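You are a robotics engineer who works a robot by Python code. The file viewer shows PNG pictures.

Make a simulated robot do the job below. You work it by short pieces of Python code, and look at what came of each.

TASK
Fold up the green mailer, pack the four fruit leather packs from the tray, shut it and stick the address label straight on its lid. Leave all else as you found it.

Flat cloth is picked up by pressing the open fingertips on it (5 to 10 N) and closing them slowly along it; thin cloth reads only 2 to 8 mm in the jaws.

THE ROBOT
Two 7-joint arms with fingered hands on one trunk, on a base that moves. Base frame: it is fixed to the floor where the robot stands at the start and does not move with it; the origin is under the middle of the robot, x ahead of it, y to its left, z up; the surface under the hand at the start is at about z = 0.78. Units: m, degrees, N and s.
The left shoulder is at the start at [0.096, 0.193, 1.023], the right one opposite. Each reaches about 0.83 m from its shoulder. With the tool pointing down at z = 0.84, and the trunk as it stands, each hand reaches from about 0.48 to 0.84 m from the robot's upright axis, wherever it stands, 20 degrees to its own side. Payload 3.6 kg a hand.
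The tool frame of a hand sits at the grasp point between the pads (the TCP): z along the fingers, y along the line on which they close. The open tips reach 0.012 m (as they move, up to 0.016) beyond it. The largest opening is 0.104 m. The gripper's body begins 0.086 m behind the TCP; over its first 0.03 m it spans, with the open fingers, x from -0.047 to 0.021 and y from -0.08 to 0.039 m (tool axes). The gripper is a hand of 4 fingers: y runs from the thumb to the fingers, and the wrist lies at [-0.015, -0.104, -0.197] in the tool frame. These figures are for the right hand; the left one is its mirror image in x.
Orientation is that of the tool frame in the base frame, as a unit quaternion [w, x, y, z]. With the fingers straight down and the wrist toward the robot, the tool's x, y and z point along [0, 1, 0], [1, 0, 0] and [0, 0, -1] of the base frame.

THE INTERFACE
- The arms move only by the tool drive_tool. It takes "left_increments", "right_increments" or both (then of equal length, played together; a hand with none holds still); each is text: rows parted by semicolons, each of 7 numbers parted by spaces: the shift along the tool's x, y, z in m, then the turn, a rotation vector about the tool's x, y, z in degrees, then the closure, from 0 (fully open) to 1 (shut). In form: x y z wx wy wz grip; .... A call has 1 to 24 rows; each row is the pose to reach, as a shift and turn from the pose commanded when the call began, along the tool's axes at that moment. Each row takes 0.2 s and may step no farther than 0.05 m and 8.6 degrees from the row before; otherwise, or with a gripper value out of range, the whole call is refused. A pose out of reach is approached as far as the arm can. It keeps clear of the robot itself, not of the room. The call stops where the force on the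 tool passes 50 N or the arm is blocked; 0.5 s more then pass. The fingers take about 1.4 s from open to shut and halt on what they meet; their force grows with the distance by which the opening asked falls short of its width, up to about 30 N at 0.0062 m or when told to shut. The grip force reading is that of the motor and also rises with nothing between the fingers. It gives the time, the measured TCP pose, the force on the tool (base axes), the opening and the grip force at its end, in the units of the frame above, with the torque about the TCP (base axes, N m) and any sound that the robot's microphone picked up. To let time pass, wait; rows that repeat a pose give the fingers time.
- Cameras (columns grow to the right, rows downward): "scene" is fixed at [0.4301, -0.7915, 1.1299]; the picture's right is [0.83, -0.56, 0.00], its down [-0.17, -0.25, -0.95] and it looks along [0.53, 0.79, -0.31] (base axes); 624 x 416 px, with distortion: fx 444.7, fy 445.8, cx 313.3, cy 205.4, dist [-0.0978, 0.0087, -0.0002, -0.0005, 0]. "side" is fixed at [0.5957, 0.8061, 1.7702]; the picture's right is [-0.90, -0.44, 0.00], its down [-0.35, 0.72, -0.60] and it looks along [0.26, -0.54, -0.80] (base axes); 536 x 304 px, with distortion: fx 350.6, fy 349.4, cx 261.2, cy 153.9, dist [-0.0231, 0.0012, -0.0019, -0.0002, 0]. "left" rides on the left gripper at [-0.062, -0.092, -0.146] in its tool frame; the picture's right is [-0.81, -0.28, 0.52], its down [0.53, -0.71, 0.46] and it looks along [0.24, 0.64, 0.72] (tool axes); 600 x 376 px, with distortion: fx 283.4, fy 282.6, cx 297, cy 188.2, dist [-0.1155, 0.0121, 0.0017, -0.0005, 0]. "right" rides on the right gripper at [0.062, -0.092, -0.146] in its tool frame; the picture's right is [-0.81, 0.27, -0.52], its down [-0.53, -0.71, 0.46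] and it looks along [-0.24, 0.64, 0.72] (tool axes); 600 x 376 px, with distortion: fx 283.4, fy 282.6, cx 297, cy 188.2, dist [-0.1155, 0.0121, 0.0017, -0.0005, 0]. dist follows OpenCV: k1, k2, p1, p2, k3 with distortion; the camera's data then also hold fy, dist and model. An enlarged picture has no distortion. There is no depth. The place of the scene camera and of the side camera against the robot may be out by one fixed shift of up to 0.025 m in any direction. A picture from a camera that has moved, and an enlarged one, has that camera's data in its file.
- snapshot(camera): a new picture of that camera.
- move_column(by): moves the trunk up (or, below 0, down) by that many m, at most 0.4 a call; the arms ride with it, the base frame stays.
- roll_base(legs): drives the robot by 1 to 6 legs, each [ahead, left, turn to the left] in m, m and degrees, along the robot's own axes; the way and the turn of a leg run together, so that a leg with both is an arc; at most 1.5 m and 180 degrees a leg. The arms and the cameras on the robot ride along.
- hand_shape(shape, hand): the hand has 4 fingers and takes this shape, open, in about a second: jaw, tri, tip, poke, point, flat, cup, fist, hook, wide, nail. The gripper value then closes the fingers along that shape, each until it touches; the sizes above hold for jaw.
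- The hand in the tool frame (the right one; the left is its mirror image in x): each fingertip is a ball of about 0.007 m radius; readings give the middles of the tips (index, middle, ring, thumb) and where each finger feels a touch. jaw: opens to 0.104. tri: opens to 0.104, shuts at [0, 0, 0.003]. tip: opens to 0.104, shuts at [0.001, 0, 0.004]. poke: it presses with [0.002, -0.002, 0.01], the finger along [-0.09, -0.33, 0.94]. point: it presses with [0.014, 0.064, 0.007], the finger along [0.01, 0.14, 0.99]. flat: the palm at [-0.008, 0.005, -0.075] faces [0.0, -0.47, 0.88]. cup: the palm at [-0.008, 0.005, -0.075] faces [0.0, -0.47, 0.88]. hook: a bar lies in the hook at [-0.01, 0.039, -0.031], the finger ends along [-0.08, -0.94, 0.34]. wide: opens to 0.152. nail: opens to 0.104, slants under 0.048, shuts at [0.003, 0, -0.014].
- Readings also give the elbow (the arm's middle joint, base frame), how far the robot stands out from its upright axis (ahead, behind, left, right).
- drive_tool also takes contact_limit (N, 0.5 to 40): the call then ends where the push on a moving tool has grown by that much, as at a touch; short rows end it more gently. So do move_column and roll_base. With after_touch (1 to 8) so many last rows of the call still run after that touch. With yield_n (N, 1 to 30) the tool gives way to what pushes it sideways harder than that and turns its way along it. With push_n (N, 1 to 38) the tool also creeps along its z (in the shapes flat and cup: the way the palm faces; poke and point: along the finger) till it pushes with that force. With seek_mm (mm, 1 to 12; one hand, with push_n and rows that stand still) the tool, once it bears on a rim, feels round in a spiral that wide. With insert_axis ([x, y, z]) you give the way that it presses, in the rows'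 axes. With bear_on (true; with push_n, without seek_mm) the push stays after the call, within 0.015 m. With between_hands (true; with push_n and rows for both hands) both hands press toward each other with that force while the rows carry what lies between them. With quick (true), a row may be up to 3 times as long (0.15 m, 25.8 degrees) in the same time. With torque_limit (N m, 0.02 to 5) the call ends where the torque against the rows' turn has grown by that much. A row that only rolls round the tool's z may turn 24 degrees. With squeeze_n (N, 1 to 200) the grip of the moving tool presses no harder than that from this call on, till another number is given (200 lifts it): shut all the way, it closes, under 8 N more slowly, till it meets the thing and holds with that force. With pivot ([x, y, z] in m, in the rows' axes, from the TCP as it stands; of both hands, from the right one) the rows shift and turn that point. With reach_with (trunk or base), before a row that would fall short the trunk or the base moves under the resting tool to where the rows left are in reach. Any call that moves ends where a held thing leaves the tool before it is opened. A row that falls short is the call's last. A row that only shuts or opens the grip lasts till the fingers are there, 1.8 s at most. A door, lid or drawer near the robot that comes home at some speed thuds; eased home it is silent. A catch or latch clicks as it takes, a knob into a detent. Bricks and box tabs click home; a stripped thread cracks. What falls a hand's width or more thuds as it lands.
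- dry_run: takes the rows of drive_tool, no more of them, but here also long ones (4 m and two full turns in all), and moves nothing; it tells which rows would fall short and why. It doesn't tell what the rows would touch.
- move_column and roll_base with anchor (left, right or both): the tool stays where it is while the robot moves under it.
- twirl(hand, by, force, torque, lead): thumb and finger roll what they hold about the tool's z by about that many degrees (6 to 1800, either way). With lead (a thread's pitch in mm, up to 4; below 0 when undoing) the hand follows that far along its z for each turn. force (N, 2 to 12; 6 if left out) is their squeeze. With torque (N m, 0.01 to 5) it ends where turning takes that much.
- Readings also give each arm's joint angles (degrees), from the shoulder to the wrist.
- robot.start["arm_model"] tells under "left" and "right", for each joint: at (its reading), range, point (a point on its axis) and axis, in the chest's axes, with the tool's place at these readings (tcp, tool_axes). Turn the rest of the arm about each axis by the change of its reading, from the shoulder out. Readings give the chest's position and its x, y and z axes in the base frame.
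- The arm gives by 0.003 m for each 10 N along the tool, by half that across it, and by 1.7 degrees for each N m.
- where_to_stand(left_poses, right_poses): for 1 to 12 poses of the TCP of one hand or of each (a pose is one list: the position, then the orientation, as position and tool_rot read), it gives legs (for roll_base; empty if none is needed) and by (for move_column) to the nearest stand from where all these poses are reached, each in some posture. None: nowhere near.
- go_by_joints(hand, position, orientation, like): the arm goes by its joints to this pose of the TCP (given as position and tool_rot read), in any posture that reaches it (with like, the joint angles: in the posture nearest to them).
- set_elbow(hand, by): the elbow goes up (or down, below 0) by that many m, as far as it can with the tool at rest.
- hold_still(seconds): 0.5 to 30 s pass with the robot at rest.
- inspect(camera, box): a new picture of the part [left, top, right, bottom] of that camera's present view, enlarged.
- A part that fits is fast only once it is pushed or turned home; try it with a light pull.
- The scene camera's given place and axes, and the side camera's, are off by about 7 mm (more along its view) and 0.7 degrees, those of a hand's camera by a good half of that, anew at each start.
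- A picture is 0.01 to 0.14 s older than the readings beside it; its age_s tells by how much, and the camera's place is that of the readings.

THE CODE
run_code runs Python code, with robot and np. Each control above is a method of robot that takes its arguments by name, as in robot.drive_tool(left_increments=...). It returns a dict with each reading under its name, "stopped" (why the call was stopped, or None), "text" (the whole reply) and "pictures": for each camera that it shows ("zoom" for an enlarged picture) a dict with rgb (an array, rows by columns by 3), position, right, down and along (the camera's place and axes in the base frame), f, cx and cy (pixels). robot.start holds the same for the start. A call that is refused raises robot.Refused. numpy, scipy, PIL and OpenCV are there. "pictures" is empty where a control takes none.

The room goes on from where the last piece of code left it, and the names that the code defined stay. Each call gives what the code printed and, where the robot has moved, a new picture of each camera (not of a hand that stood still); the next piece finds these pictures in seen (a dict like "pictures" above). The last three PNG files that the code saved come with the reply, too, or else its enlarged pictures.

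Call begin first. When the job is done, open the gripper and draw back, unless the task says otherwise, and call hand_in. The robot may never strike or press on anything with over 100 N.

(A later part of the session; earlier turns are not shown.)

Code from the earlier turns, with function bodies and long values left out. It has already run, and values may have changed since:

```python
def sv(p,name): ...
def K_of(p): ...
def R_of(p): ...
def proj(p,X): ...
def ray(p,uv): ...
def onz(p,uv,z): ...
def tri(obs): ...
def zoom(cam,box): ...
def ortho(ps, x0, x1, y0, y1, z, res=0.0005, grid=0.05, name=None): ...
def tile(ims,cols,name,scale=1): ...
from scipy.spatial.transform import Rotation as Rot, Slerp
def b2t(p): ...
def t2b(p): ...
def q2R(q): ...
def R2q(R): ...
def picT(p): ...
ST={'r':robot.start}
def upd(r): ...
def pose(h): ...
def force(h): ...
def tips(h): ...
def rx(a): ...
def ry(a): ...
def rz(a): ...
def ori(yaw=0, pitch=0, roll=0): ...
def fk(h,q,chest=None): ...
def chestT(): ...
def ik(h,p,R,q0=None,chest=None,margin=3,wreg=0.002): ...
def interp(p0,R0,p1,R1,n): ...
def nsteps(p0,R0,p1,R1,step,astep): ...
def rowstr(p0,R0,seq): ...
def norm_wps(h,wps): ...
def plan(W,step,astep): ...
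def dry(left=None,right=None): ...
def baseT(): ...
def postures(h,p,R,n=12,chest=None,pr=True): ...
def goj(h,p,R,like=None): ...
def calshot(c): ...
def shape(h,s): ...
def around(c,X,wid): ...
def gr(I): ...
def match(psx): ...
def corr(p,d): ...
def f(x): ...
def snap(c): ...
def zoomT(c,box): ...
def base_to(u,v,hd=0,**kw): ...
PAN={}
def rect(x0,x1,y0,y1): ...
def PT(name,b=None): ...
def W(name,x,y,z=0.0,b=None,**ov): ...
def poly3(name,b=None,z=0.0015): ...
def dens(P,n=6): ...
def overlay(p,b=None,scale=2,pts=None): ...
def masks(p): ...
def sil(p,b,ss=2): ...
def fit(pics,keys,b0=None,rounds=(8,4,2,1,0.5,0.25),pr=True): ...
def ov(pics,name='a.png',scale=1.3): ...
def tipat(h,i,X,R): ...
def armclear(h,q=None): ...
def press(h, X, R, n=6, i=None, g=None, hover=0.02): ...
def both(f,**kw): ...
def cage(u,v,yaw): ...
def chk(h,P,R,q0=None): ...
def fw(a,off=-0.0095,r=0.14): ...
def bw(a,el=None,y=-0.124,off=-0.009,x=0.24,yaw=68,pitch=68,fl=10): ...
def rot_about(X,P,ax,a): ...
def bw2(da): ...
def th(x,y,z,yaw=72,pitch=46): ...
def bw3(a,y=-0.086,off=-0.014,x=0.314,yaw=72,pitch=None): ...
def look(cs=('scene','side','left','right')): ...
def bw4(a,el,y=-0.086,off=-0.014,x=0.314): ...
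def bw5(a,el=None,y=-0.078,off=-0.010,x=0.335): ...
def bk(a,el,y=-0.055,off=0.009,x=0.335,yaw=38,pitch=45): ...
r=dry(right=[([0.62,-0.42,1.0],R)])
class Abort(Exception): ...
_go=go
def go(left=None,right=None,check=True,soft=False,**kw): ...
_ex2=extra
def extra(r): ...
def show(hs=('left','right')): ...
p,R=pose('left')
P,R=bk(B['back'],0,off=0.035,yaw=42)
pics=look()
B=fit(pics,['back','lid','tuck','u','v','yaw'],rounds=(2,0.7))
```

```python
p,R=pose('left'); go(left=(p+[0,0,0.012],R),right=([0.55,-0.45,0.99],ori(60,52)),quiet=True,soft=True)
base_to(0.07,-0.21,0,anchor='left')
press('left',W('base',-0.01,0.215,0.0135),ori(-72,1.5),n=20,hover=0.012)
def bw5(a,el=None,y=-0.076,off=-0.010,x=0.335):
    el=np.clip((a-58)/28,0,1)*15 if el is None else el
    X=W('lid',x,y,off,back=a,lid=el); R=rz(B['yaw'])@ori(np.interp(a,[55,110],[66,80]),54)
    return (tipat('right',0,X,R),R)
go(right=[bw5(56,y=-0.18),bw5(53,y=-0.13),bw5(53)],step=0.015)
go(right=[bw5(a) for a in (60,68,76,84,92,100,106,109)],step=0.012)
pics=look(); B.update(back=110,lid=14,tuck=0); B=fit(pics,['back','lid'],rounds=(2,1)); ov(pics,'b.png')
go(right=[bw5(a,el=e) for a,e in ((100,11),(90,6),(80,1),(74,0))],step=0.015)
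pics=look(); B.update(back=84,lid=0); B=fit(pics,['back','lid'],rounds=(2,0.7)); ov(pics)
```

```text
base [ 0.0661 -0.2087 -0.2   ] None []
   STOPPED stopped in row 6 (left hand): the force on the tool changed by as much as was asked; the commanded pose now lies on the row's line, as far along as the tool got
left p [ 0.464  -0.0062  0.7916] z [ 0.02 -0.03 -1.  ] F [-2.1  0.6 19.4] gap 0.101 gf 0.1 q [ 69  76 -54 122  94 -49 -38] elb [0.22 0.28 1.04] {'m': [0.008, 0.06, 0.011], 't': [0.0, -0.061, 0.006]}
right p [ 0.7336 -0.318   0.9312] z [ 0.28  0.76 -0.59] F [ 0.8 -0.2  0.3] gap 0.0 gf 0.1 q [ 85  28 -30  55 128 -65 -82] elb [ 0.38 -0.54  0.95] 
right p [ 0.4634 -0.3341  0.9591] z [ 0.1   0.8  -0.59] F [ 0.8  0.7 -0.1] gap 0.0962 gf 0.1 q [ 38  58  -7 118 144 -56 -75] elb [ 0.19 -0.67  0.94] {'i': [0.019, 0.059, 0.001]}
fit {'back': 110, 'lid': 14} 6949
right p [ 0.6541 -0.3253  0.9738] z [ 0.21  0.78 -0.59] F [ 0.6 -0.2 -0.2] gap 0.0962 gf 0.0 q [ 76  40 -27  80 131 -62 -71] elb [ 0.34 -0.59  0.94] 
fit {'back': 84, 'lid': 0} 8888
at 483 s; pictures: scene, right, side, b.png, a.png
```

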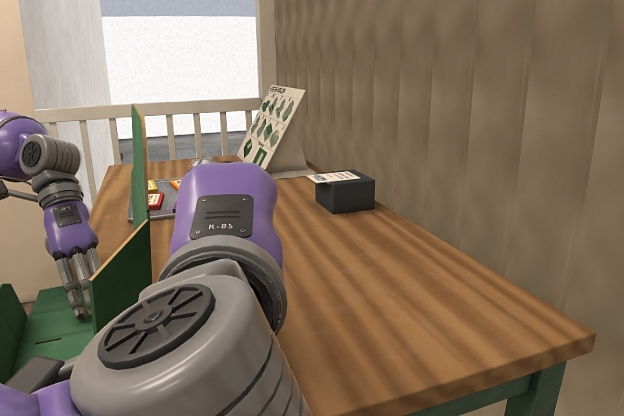

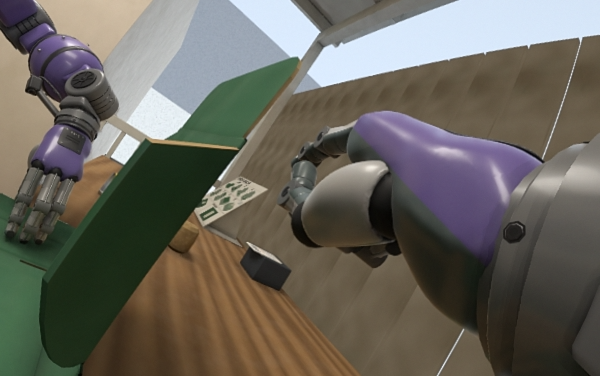

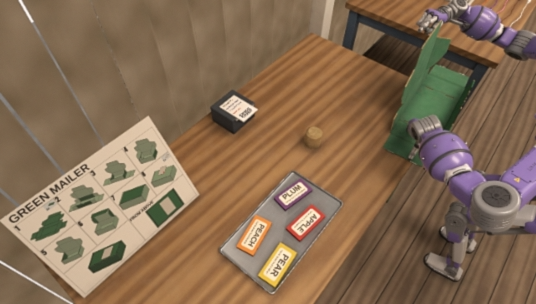

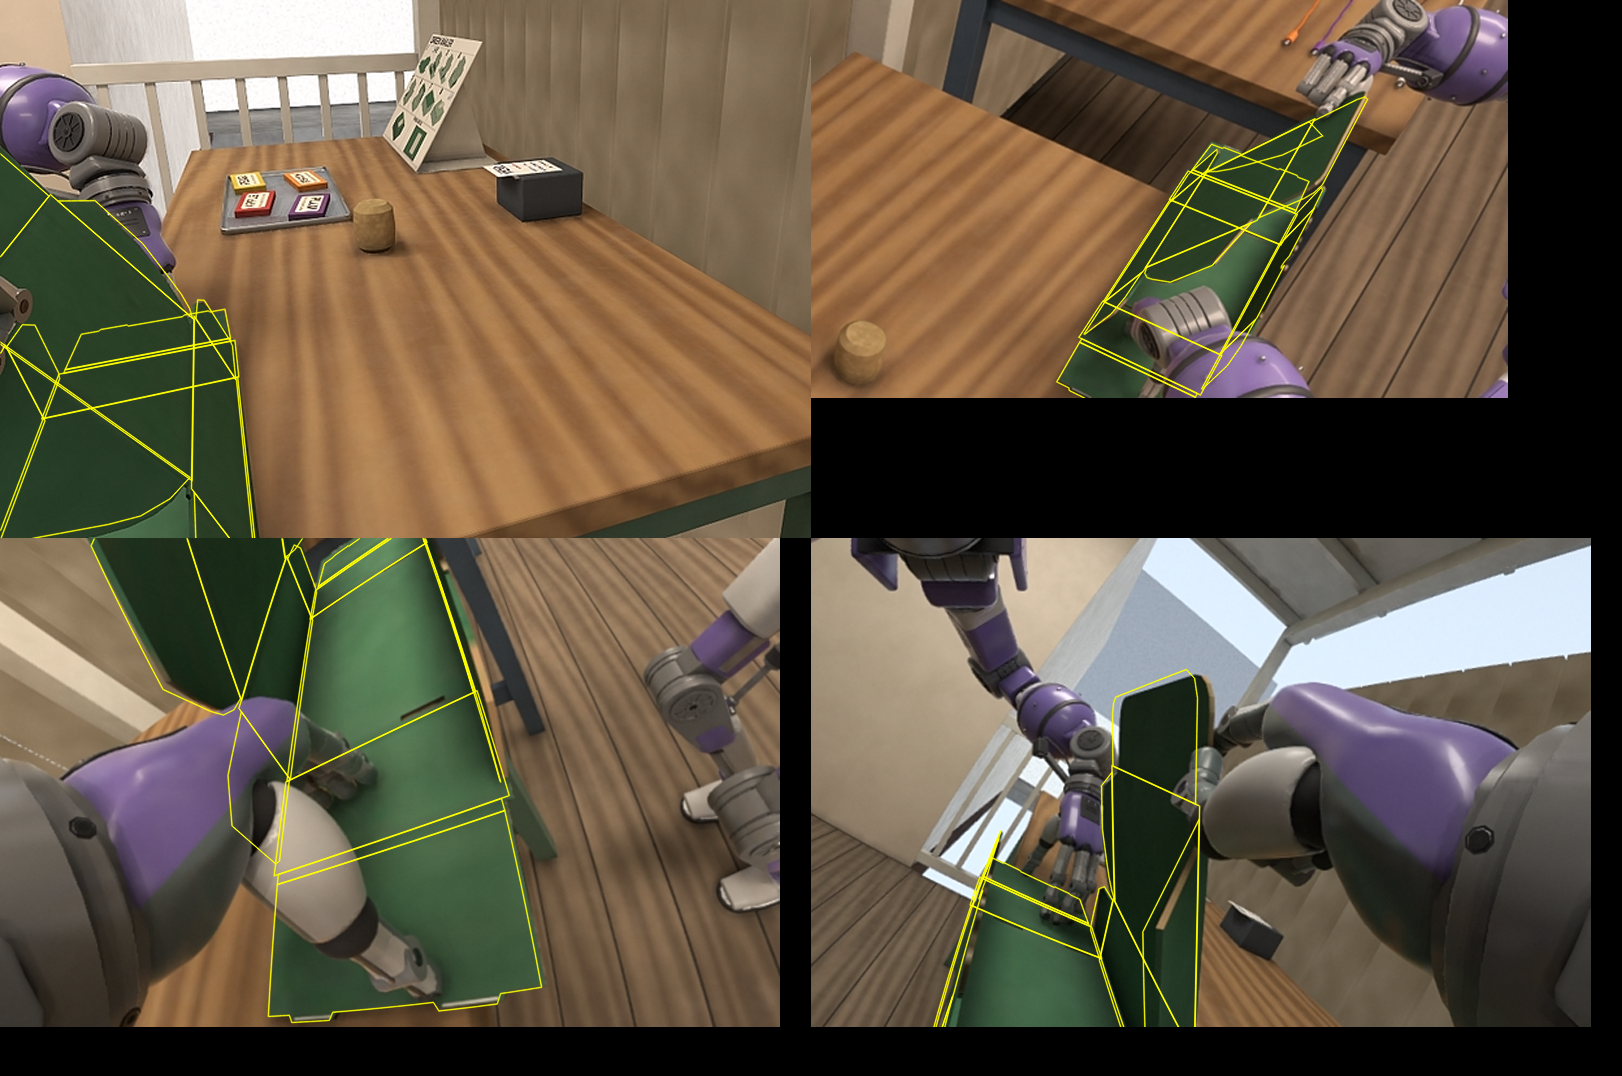

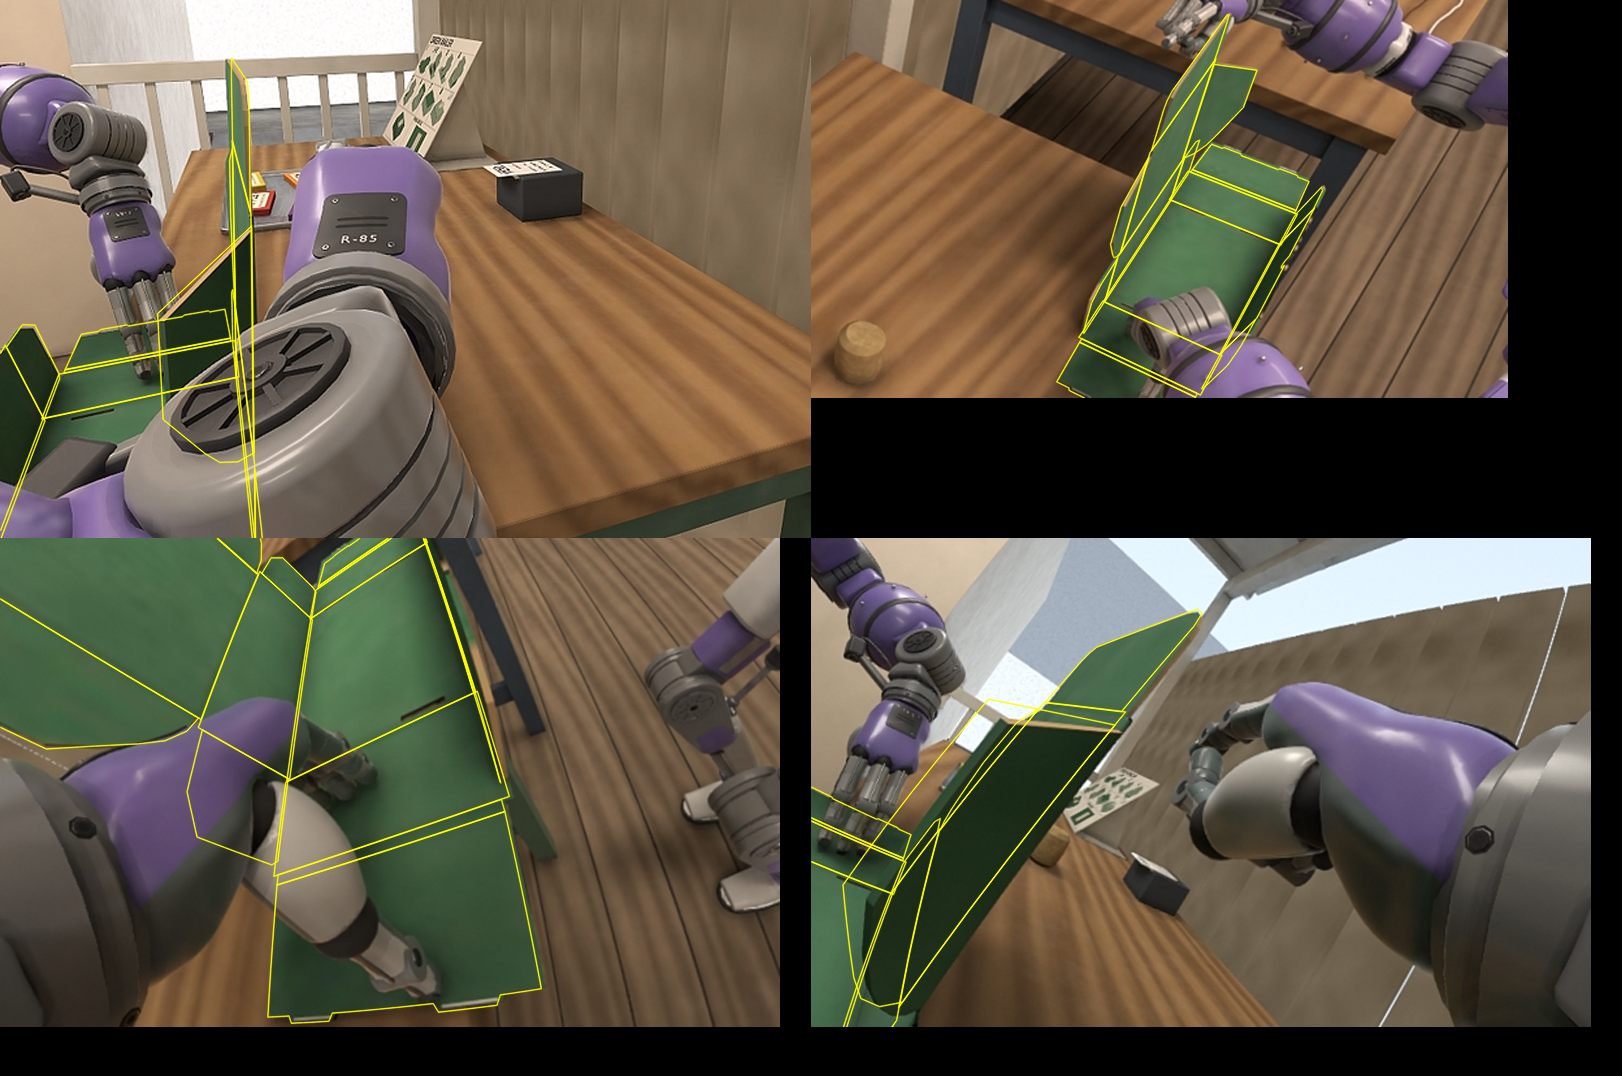

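```python
def earpt(name,a,r=0.056,hgt=0.047,off=-0.0095):
    sx=1 if name[1]=='b' else -1; sy=1 if name[2]=='L' else -1
    return W(name,sx*(0.078+hgt),sy*(0.1185+r),off,**{name:a})
def earpose(h,name,a,yaw,pitch=35,**k):
    R=rz(B['yaw'])@ori(yaw,pitch); return (tipat(h,0,earpt(name,a,**k),R),R)
P,R=earpose('right','ebR',-14,76)
go(right=[([0.65,-0.46,0.96],ori(75,45)),(P+[0.0,-0.05,0.06],R),(P+[0,-0.04,0],R),(P,R)],step=0.02); print(armclear('right'))
go(right=[earpose('right','ebR',a,76) for a in (0,15,30,45,60,75,90,100,110)],step=0.008)
pics=look(); B.update(ebR=110); B=fit(pics,['ebR','back'],rounds=(2,1)); ov(pics,'b.png')
go(right=[earpose('right','ebR',a,76) for a in (95,80,65)],step=0.012)
p,R=pose('right'); go(right=(p+[-0.02,-0.04,0.03],R))
pics=look(); B.update(ebR=82); B=fit(pics,['ebR','back'],rounds=(2,1)); ov(pics)
```

```text
right p [ 0.6091 -0.4356  0.7877] z [ 0.1   0.56 -0.82] F [0.2 0.5 0.1] gap 0.0962 gf 0.2 q [ 69  45 -31  63 125 -79 -91] elb [ 0.31 -0.61  0.93] 
{'elbow': ([0.3, -0.61], 0.095), 'fore': ([0.45, -0.63], 0.052), 'wrist': ([0.59, -0.63], 0.057), 'w2': ([0.6, -0.58], 0.044), 'cam': ([0.52, -0.58], 0.052)}
right p [ 0.5258 -0.3782  0.7983] z [ 0.11  0.57 -0.82] F [ 0.2 -0.4  0.2] gap 0.0 gf 0.0 q [ 50  55 -26  95 127 -61 -83] elb [ 0.23 -0.65  0.93] {'i': [0.011, 0.069, 0.005]}
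fit {'ebR': 107.0, 'back': 88.5} 17752
right p [ 0.5345 -0.4225  0.7921] z [ 0.1   0.56 -0.82] F [-0.3  1.6 -0.6] gap 0.0959 gf 0.1 q [ 51  56 -26  87 130 -68 -88] elb [ 0.23 -0.65  0.93] 
right p [ 0.5133 -0.4627  0.8234] z [ 0.1   0.56 -0.82] F [0.2 0.1 0.1] gap 0.0959 gf 0.0 q [ 46  63 -20  90 136 -71 -88] elb [ 0.2  -0.67  0.96] 
fit {'ebR': 58.0, 'back': 85.5} 14449
at 501 s; pictures: scene, right, side, b.png, a.png
```

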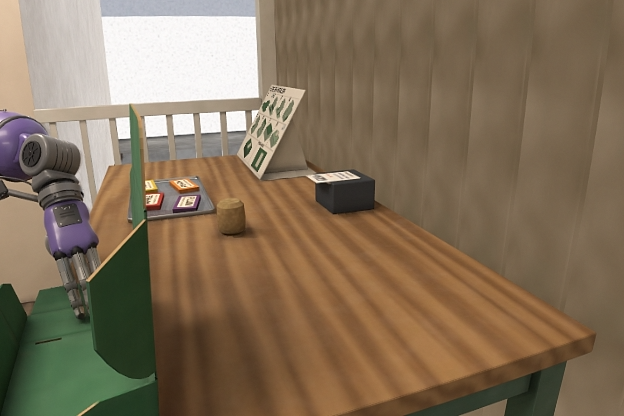

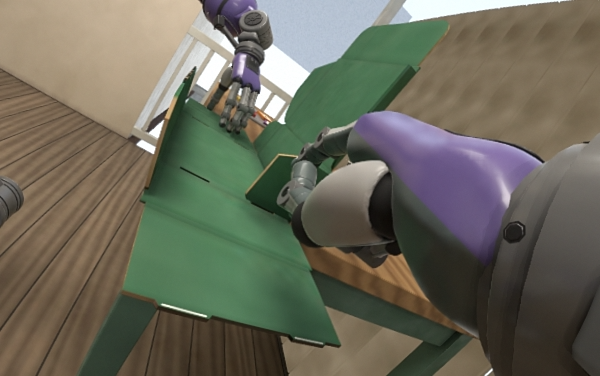

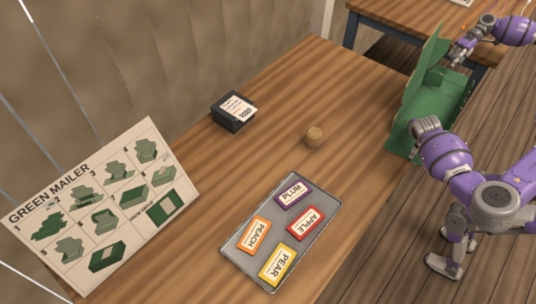

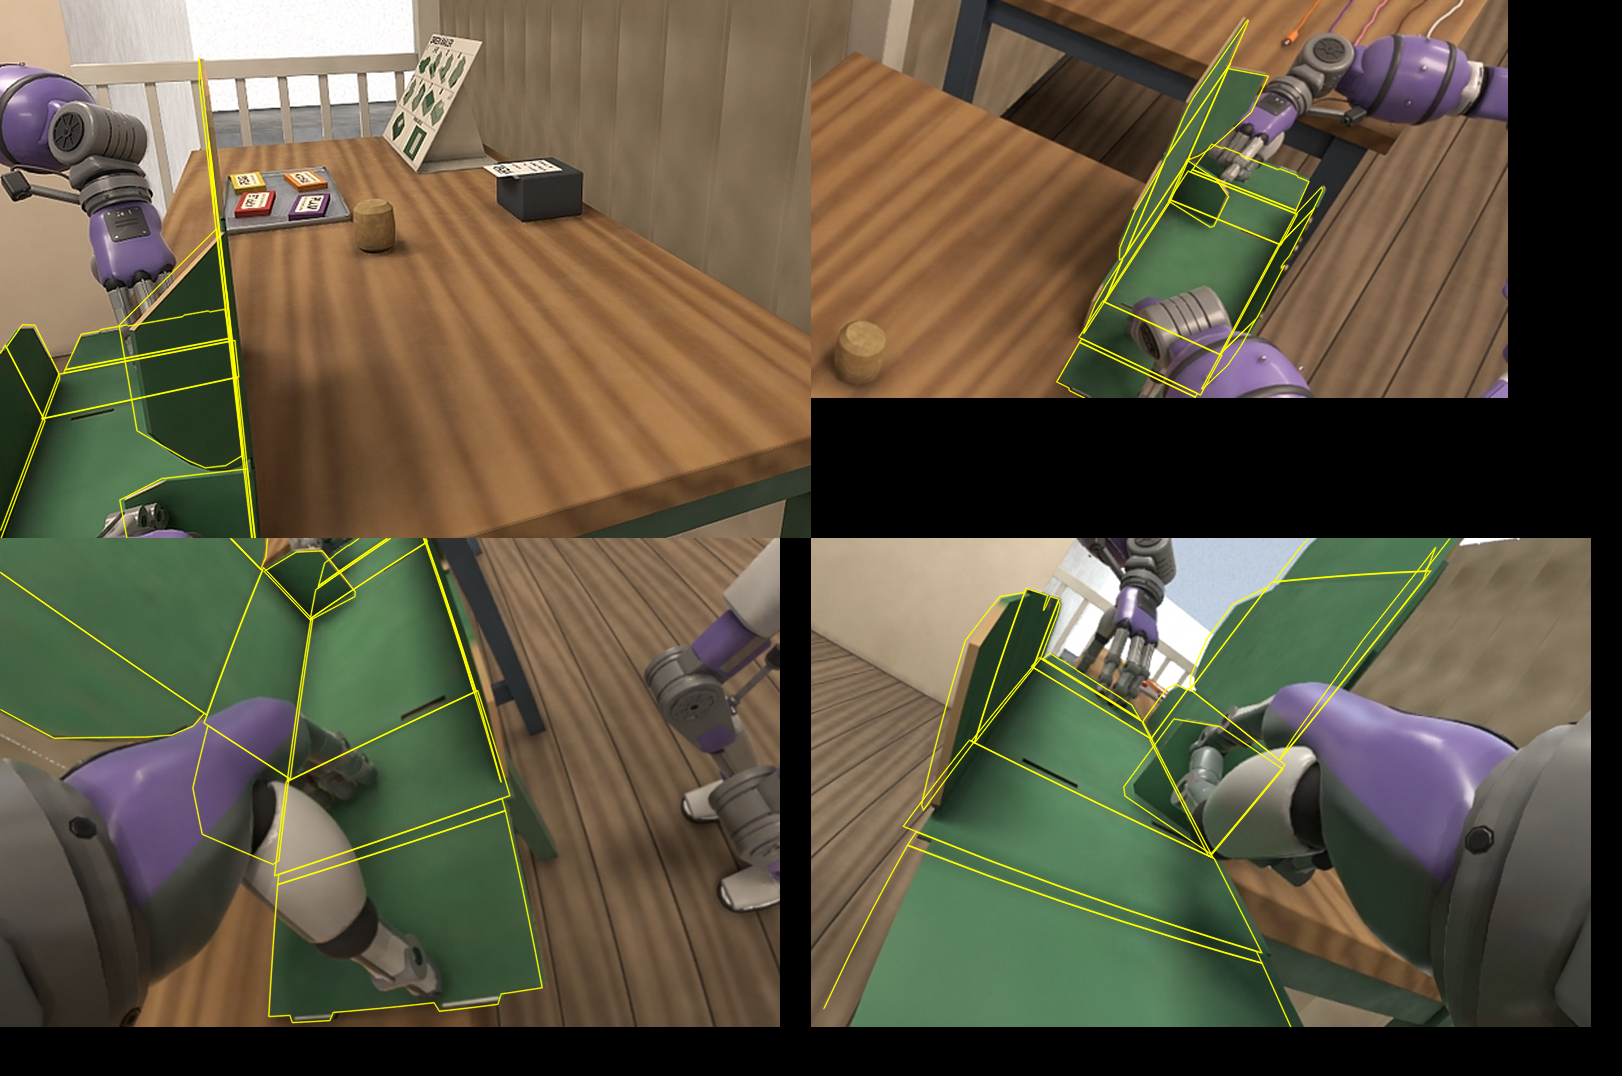

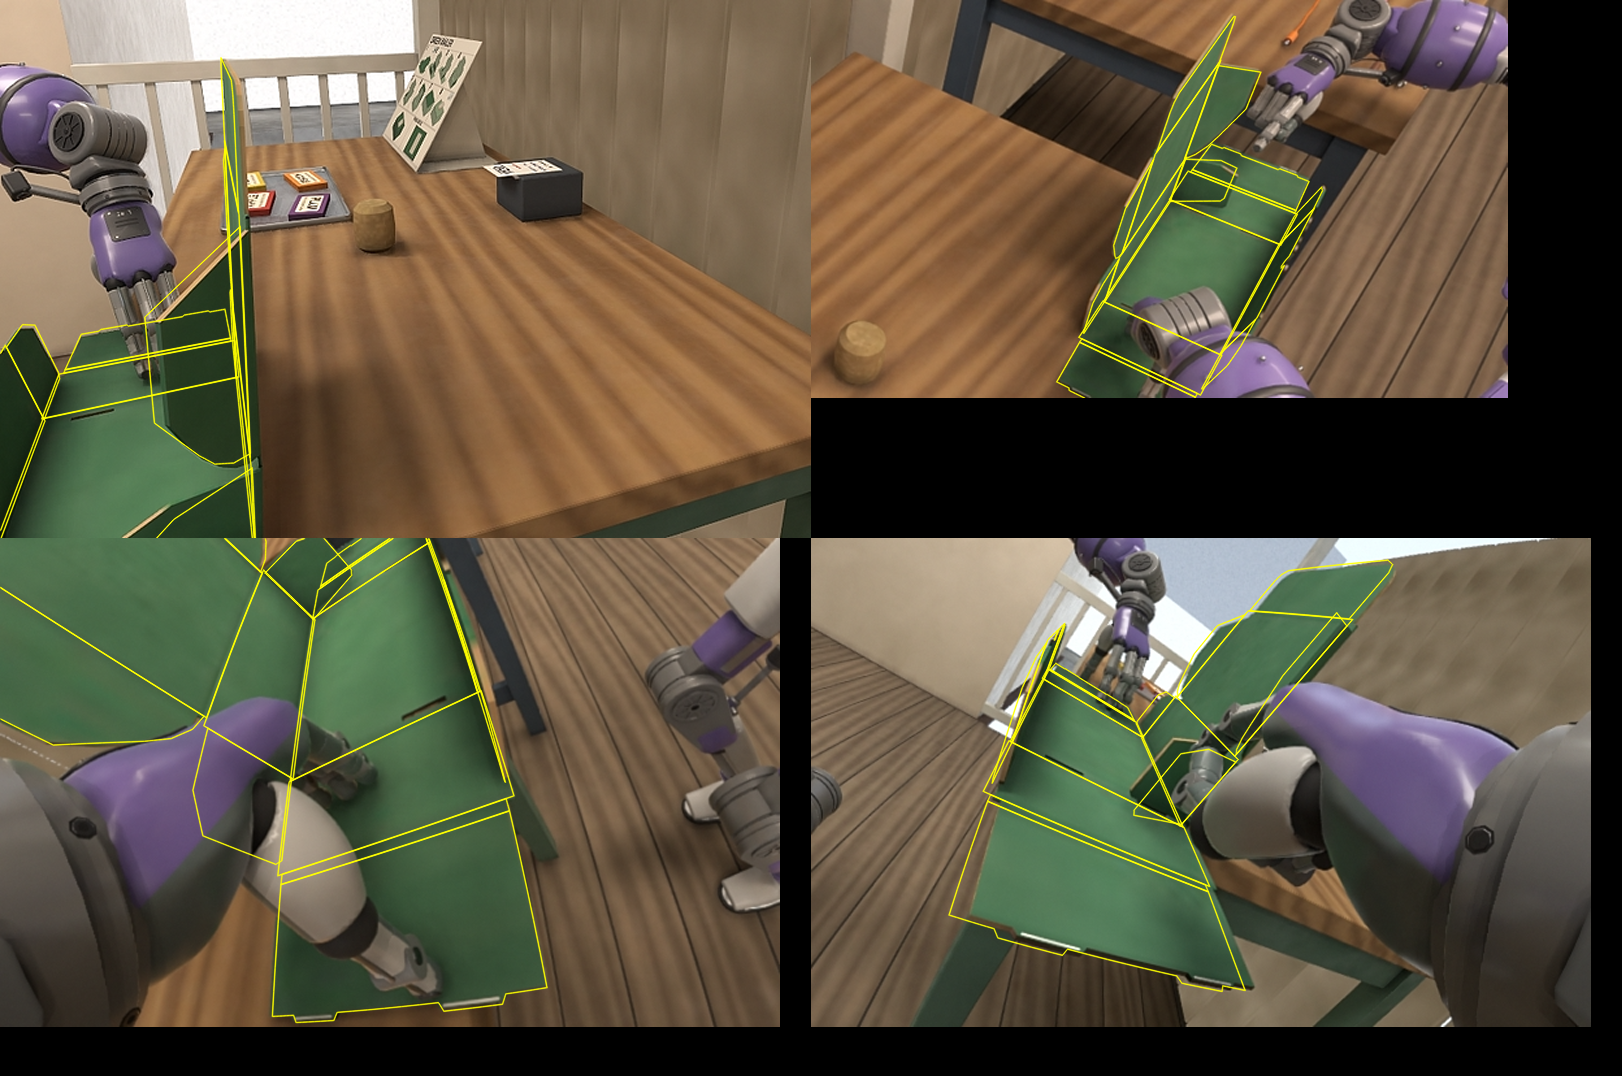

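```python
B.update(ebR=75,back=84); B=fit(pics,['u','v','yaw','back','front','flR','outR'],rounds=(2,0.7))
ov(pics,'b.png')
go(right=([0.46,-0.47,0.91],ori(60,35)),quiet=True)
p,R=pose('left'); go(left=(p+[0,0,0.012],R),quiet=True,soft=True)
base_to(-0.10,-0.20,0,anchor='left')
press('left',W('base',-0.01,0.215,0.0135),ori(-72,1.5),n=20,hover=0.012)
def ef(a): return earpose('right','efR',a,np.interp(a,[0,100],[35,76]),pitch=32)
q=None
for a in (-20,30,70,112): q=chk('right',*ef(a),q)
```

```text
fit {'u': 0.4901, 'v': -0.2208, 'yaw': 4.1, 'back': 86.1, 'front': 79.2, 'flR': 31.9, 'outR': 2.2} 10180
base [-0.1033 -0.2022  0.2   ] None []
   STOPPED stopped in row 7 (left hand): the force on the tool changed by as much as was asked; the commanded pose now lies on the row's line, as far along as the tool got
left p [ 0.4658 -0.0075  0.7916] z [ 0.02 -0.03 -1.  ] F [-1.4  3.2 21.4] gap 0.0946 gf 0.1 q [ 86  47 -54  81  95 -67 -52] elb [0.17 0.2  0.98] {'m': [0.009, 0.063, 0.011], 't': [-0.003, -0.066, 0.007]}
right [ 0.356 -0.441  0.788] [ 10  68  -4 118 111 -13 -55] 0.0 0.0 {'elbow': ([-0.04, -0.68], 0.147), 'fore': ([0.1, -0.64], 0.083), 'wrist': ([0.22, -0.57], 0.066)}
right [ 0.413 -0.447  0.797] [ 37  58 -13  99 116 -41 -67] 0.0 0.0 {'elbow': ([0.02, -0.65], 0.098), 'fore': ([0.17, -0.64], 0.064), 'wrist': ([0.3, -0.61], 0.075)}
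right [ 0.456 -0.424  0.803] [ 61  46 -22  77 116 -66 -76] 0.0 0.0 {'elbow': ([0.11, -0.61], 0.084), 'fore': ([0.26, -0.62], 0.059), 'wrist': ([0.4, -0.61], 0.081)}
right [ 0.47  -0.383  0.804] [ 73  38 -28  63 114 -78 -83] 0.0 0.0 {'elbow': ([0.16, -0.57], 0.09), 'fore': ([0.32, -0.58], 0.061), 'wrist': ([0.45, -0.58], 0.082)}
at 514 s; pictures: scene, right, side, b.png
```

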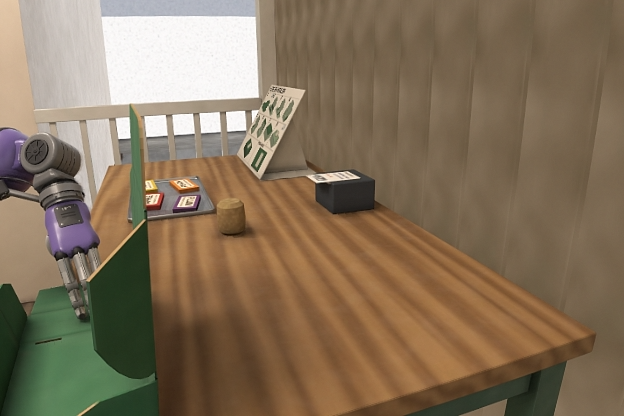

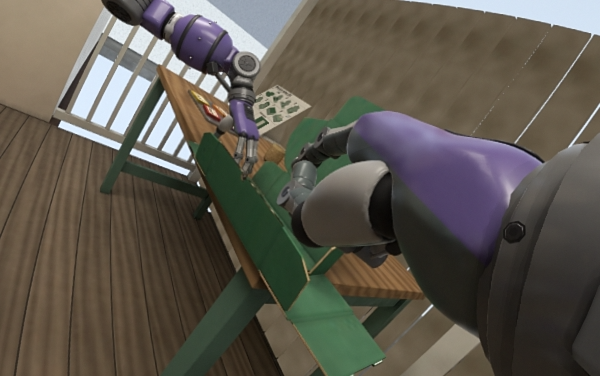

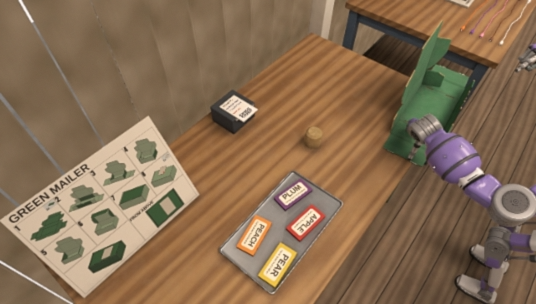

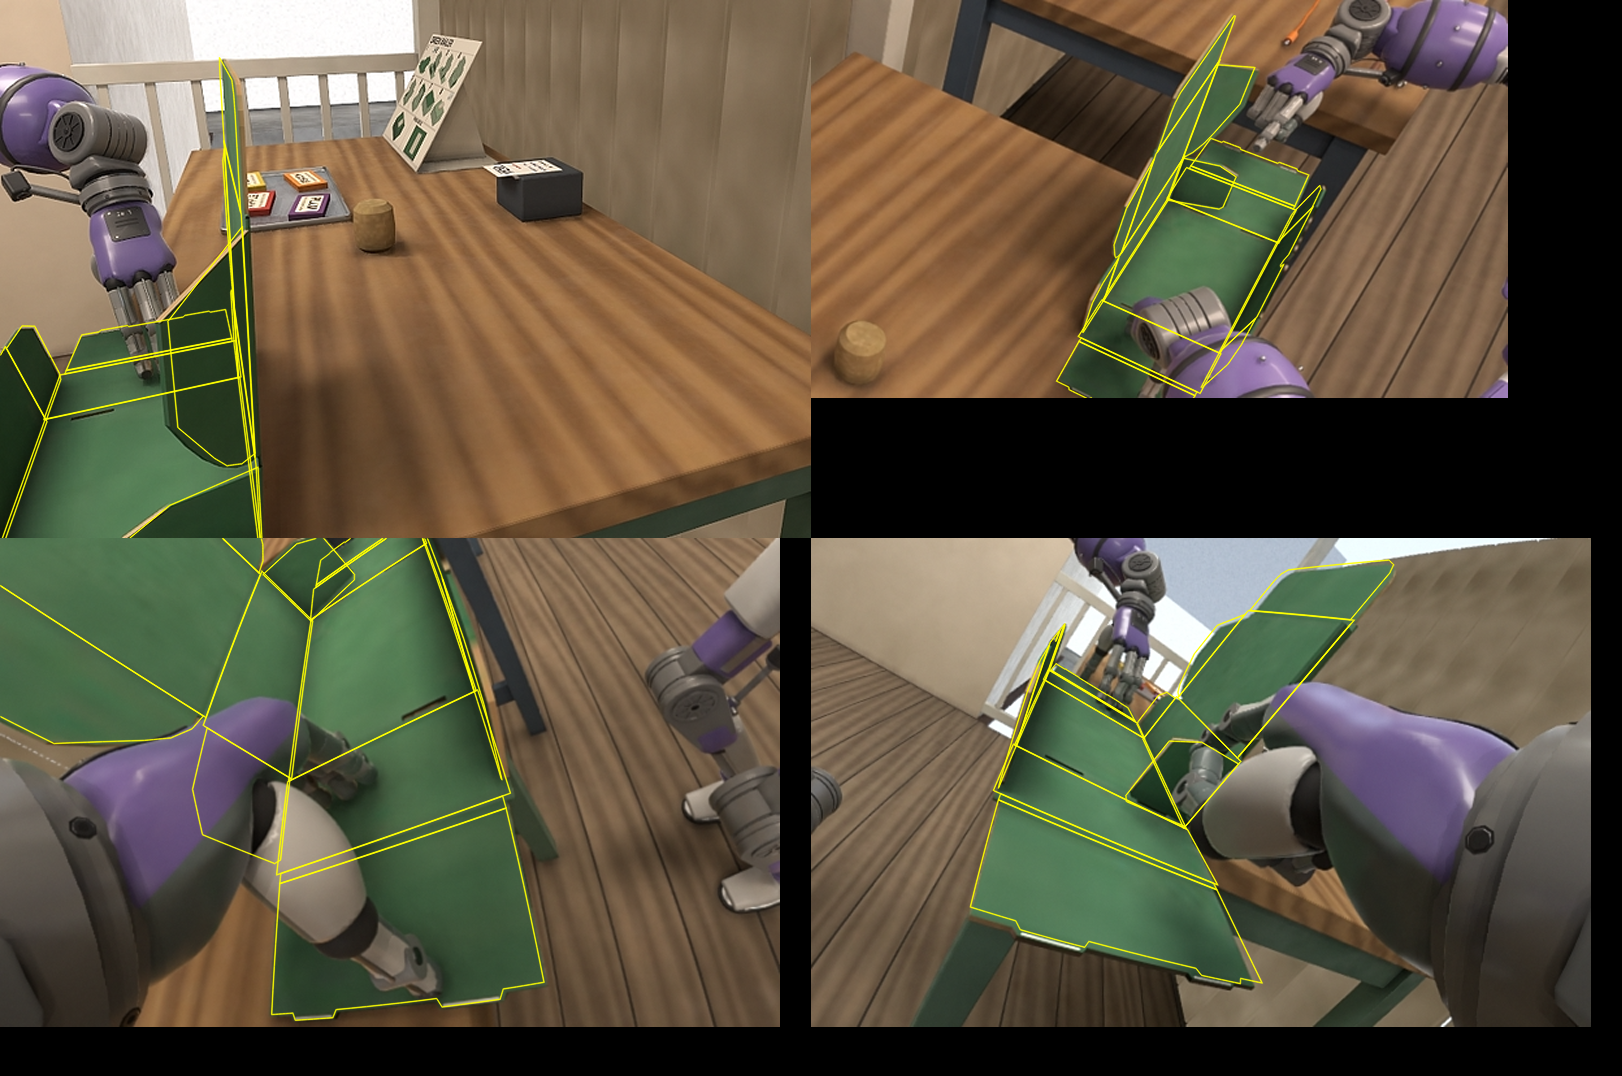

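```python
def PT(name,b=None):
    b=B if b is None else b
    par,hp,ax,_=PAN[name]
    if par is None: return rz(b['yaw']),np.array([b['u'],b['v'],0.7805])
    R,t=PT(par,b); Ri=Rot.from_rotvec(np.array(ax,float)*np.radians(b[name])).as_matrix(); P=np.array([*hp,0.0012])
    return R@Ri,t+R@(P-Ri@P)
B.update(outR=0,flR=36)
p,R=pose('left'); go(left=(p+[0,0,0.012],R),quiet=True,soft=True)
go(left=[(p+[0,0,0.06],R),(W('base',0.012,0.045,0.07),ori(-70,1.5))],quiet=True)
pics=look(); B=fit(pics,['u','v','yaw','back','front','flR'],rounds=(2,0.7))
press('left',W('base',0.012,0.045,0.0135),ori(-70,1.5),n=20)
def fw(a,off=-0.0095,r=0.138):
    pt=np.interp(a,[0,45,90,130],[58,52,40,28]); R=ori(20,pt)
    return (tipat('right',0,W('front',-r,-0.06,off,front=a),R),R)
P,R=fw(65)
go(right=[(P+[0,-0.06,0.07],R),(P,R)],step=0.02)
go(right=[fw(a) for a in (80,95,105,113,120)],step=0.008)
go(right=[fw(a) for a in (105,90,72)],step=0.012)
pics=look(); B['front']=86; B=fit(pics,['u','v','yaw','front'],rounds=(2,0.7)); ov(pics)
```

```text
fit {'u': 0.4894, 'v': -0.2194, 'yaw': 4.1, 'back': 86.1, 'front': 80.2, 'flR': 39.0} 12249
   STOPPED stopped in row 10 (left hand): the force on the tool changed by as much as was asked; the commanded pose now lies on the row's line, as far along as the tool got
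left p [ 0.4996 -0.1753  0.792 ] z [ 0.02 -0.03 -1.  ] F [-1.8  4.3 21.6] gap 0.0928 gf 0.0 q [ 93  25 -61  74  80 -63 -34] elb [0.24 0.1  0.97] {'m': [0.01, 0.06, 0.012], 't': [-0.004, -0.067, 0.007]}
right p [ 0.3461 -0.316   0.7881] z [ 0.69  0.24 -0.68] F [-0.6  0.8  0.3] gap 0.0959 gf 0.1 q [-64 135  30 130 128  86 -51] elb [ 0.21 -0.6   1.05] 
right p [ 0.3905 -0.3136  0.8069] z [ 0.48  0.19 -0.86] F [-3.2 -0.3  0.7] gap 0.0 gf 0.1 q [-45 135  32 132 156  64 -53] elb [ 0.21 -0.6   1.12] {'i': [0.011, 0.067, 0.005]}
right p [ 0.3532 -0.3156  0.7902] z [ 0.66  0.23 -0.71] F [ 0.1 -0.4 -0.2] gap 0.0958 gf 0.1 q [-61 135  30 131 132  84 -51] elb [ 0.21 -0.6   1.06] 
fit {'u': 0.4881, 'v': -0.2241, 'yaw': 4.6, 'front': 86} 14116
at 535 s; pictures: scene, right, left, side, a.png
```

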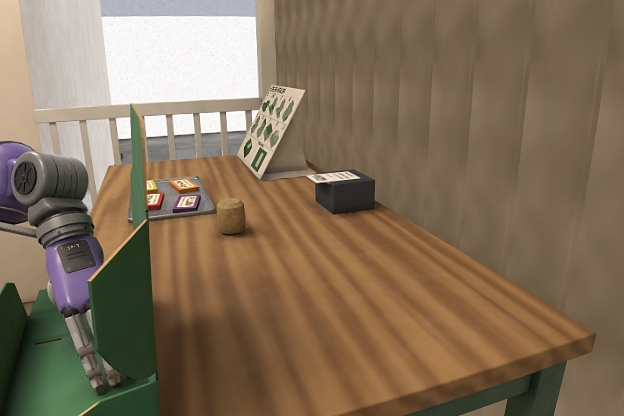

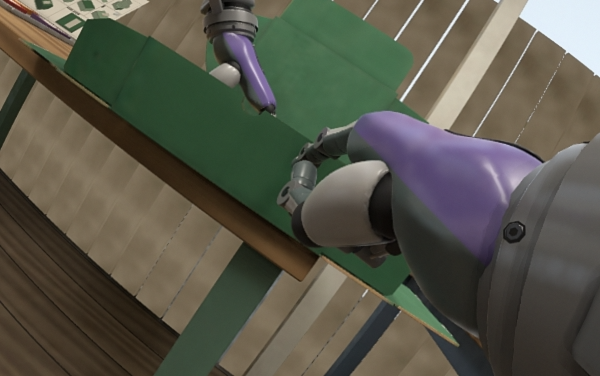

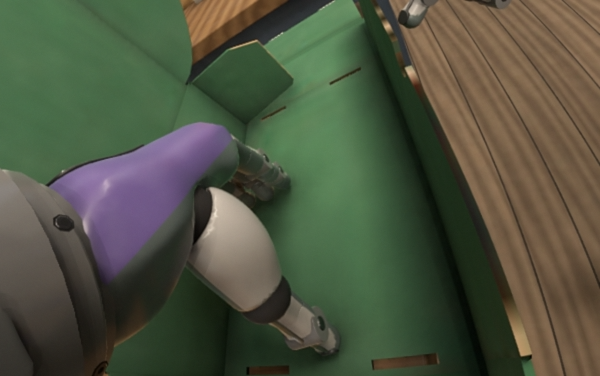

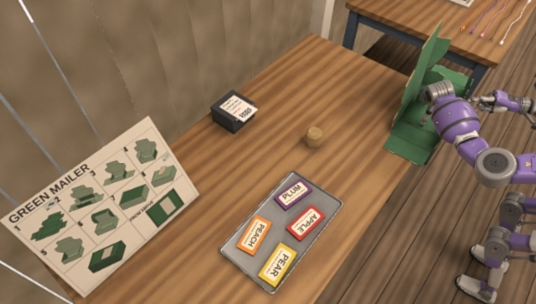

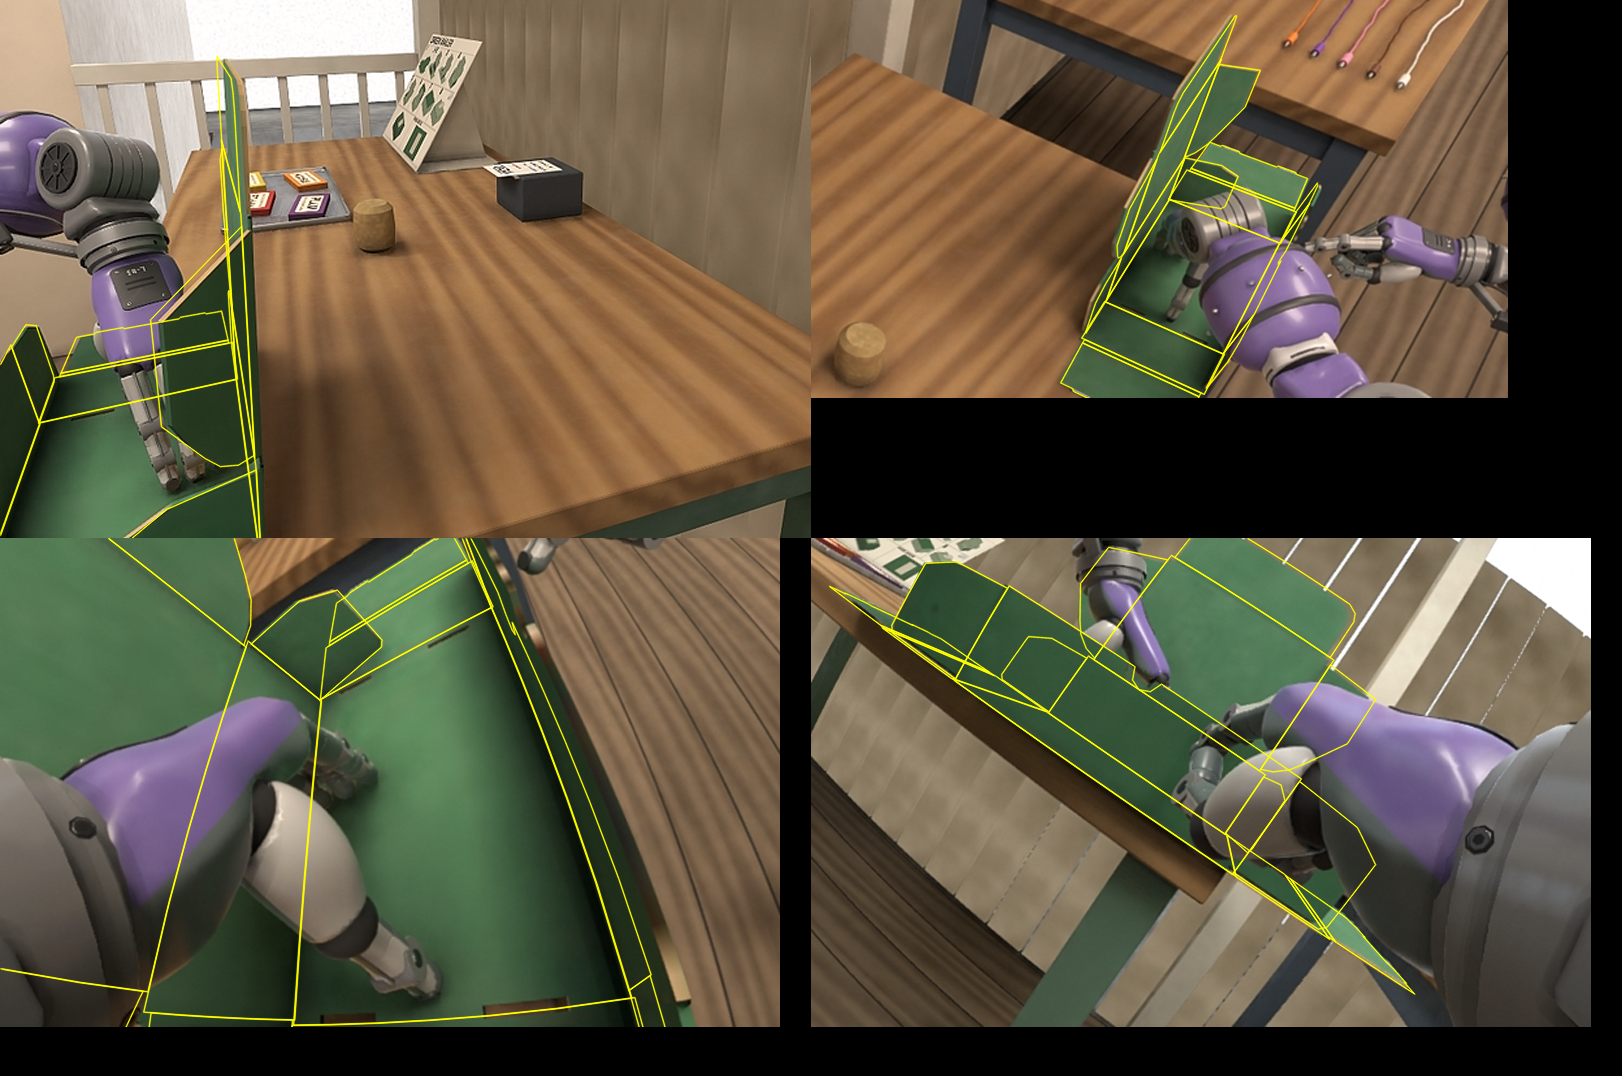

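```python
B.update(front=83,v=-0.222)
def ef(a): return earpose('right','efR',a,np.interp(a,[0,100],[32,72]),pitch=32)
dry(right=[ef(a) for a in (-22,0,30,60,90,114)])
P,R=ef(-22)
go(right=[(P+[-0.01,0.03,0.01],R),(P,R)],step=0.02)
go(right=[ef(a) for a in (0,15,30,45,60,75,90,100,108,114)],step=0.008)
pics=look(); B.update(efR=112); ov(pics,'b.png')
go(right=[ef(a) for a in (98,82,66)],step=0.012)
p,R=pose('right'); go(right=(p+[-0.02,-0.05,0.05],R))
pics=look(); B.update(efR=82); ov(pics)
```

```text
every row is in reach
right fingertips at the last pose, as now bent (base frame): [[0.375, -0.43, 0.836], [0.354, -0.521, 0.848], [0.366, -0.532, 0.852], [0.352, -0.465, 0.842]]
right p [ 0.3516 -0.4386  0.7917] z [ 0.43  0.32 -0.85] F [-0.2 -0.1 -0.4] gap 0.0958 gf 0.0 q [-22 114  -1 121  97  38 -17] elb [ 0.1  -0.68  1.15] 
right p [ 0.4672 -0.3862  0.8015] z [ 0.12  0.52 -0.85] F [ 0.  -0.5  0.4] gap 0.0959 gf 0.1 q [-49 140  28  68  38  60  47] elb [ 0.23 -0.58  1.11] {'i': [0.019, 0.068, 0.005]}
right p [ 0.4529 -0.4289  0.8013] z [ 0.24  0.48 -0.85] F [0.3 0.1 0.3] gap 0.0001 gf 0.1 q [-43 128  27  82  41  47  41] elb [ 0.18 -0.63  1.12] 
right p [ 0.433  -0.4792  0.8516] z [ 0.24  0.47 -0.85] F [-0.5 -1.5  0.6] gap 0.0001 gf 0.0 q [-29 122  17  85  33  52  49] elb [ 0.14 -0.66  1.15]
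at 551 s; pictures: scene, right, side, b.png, a.png
```

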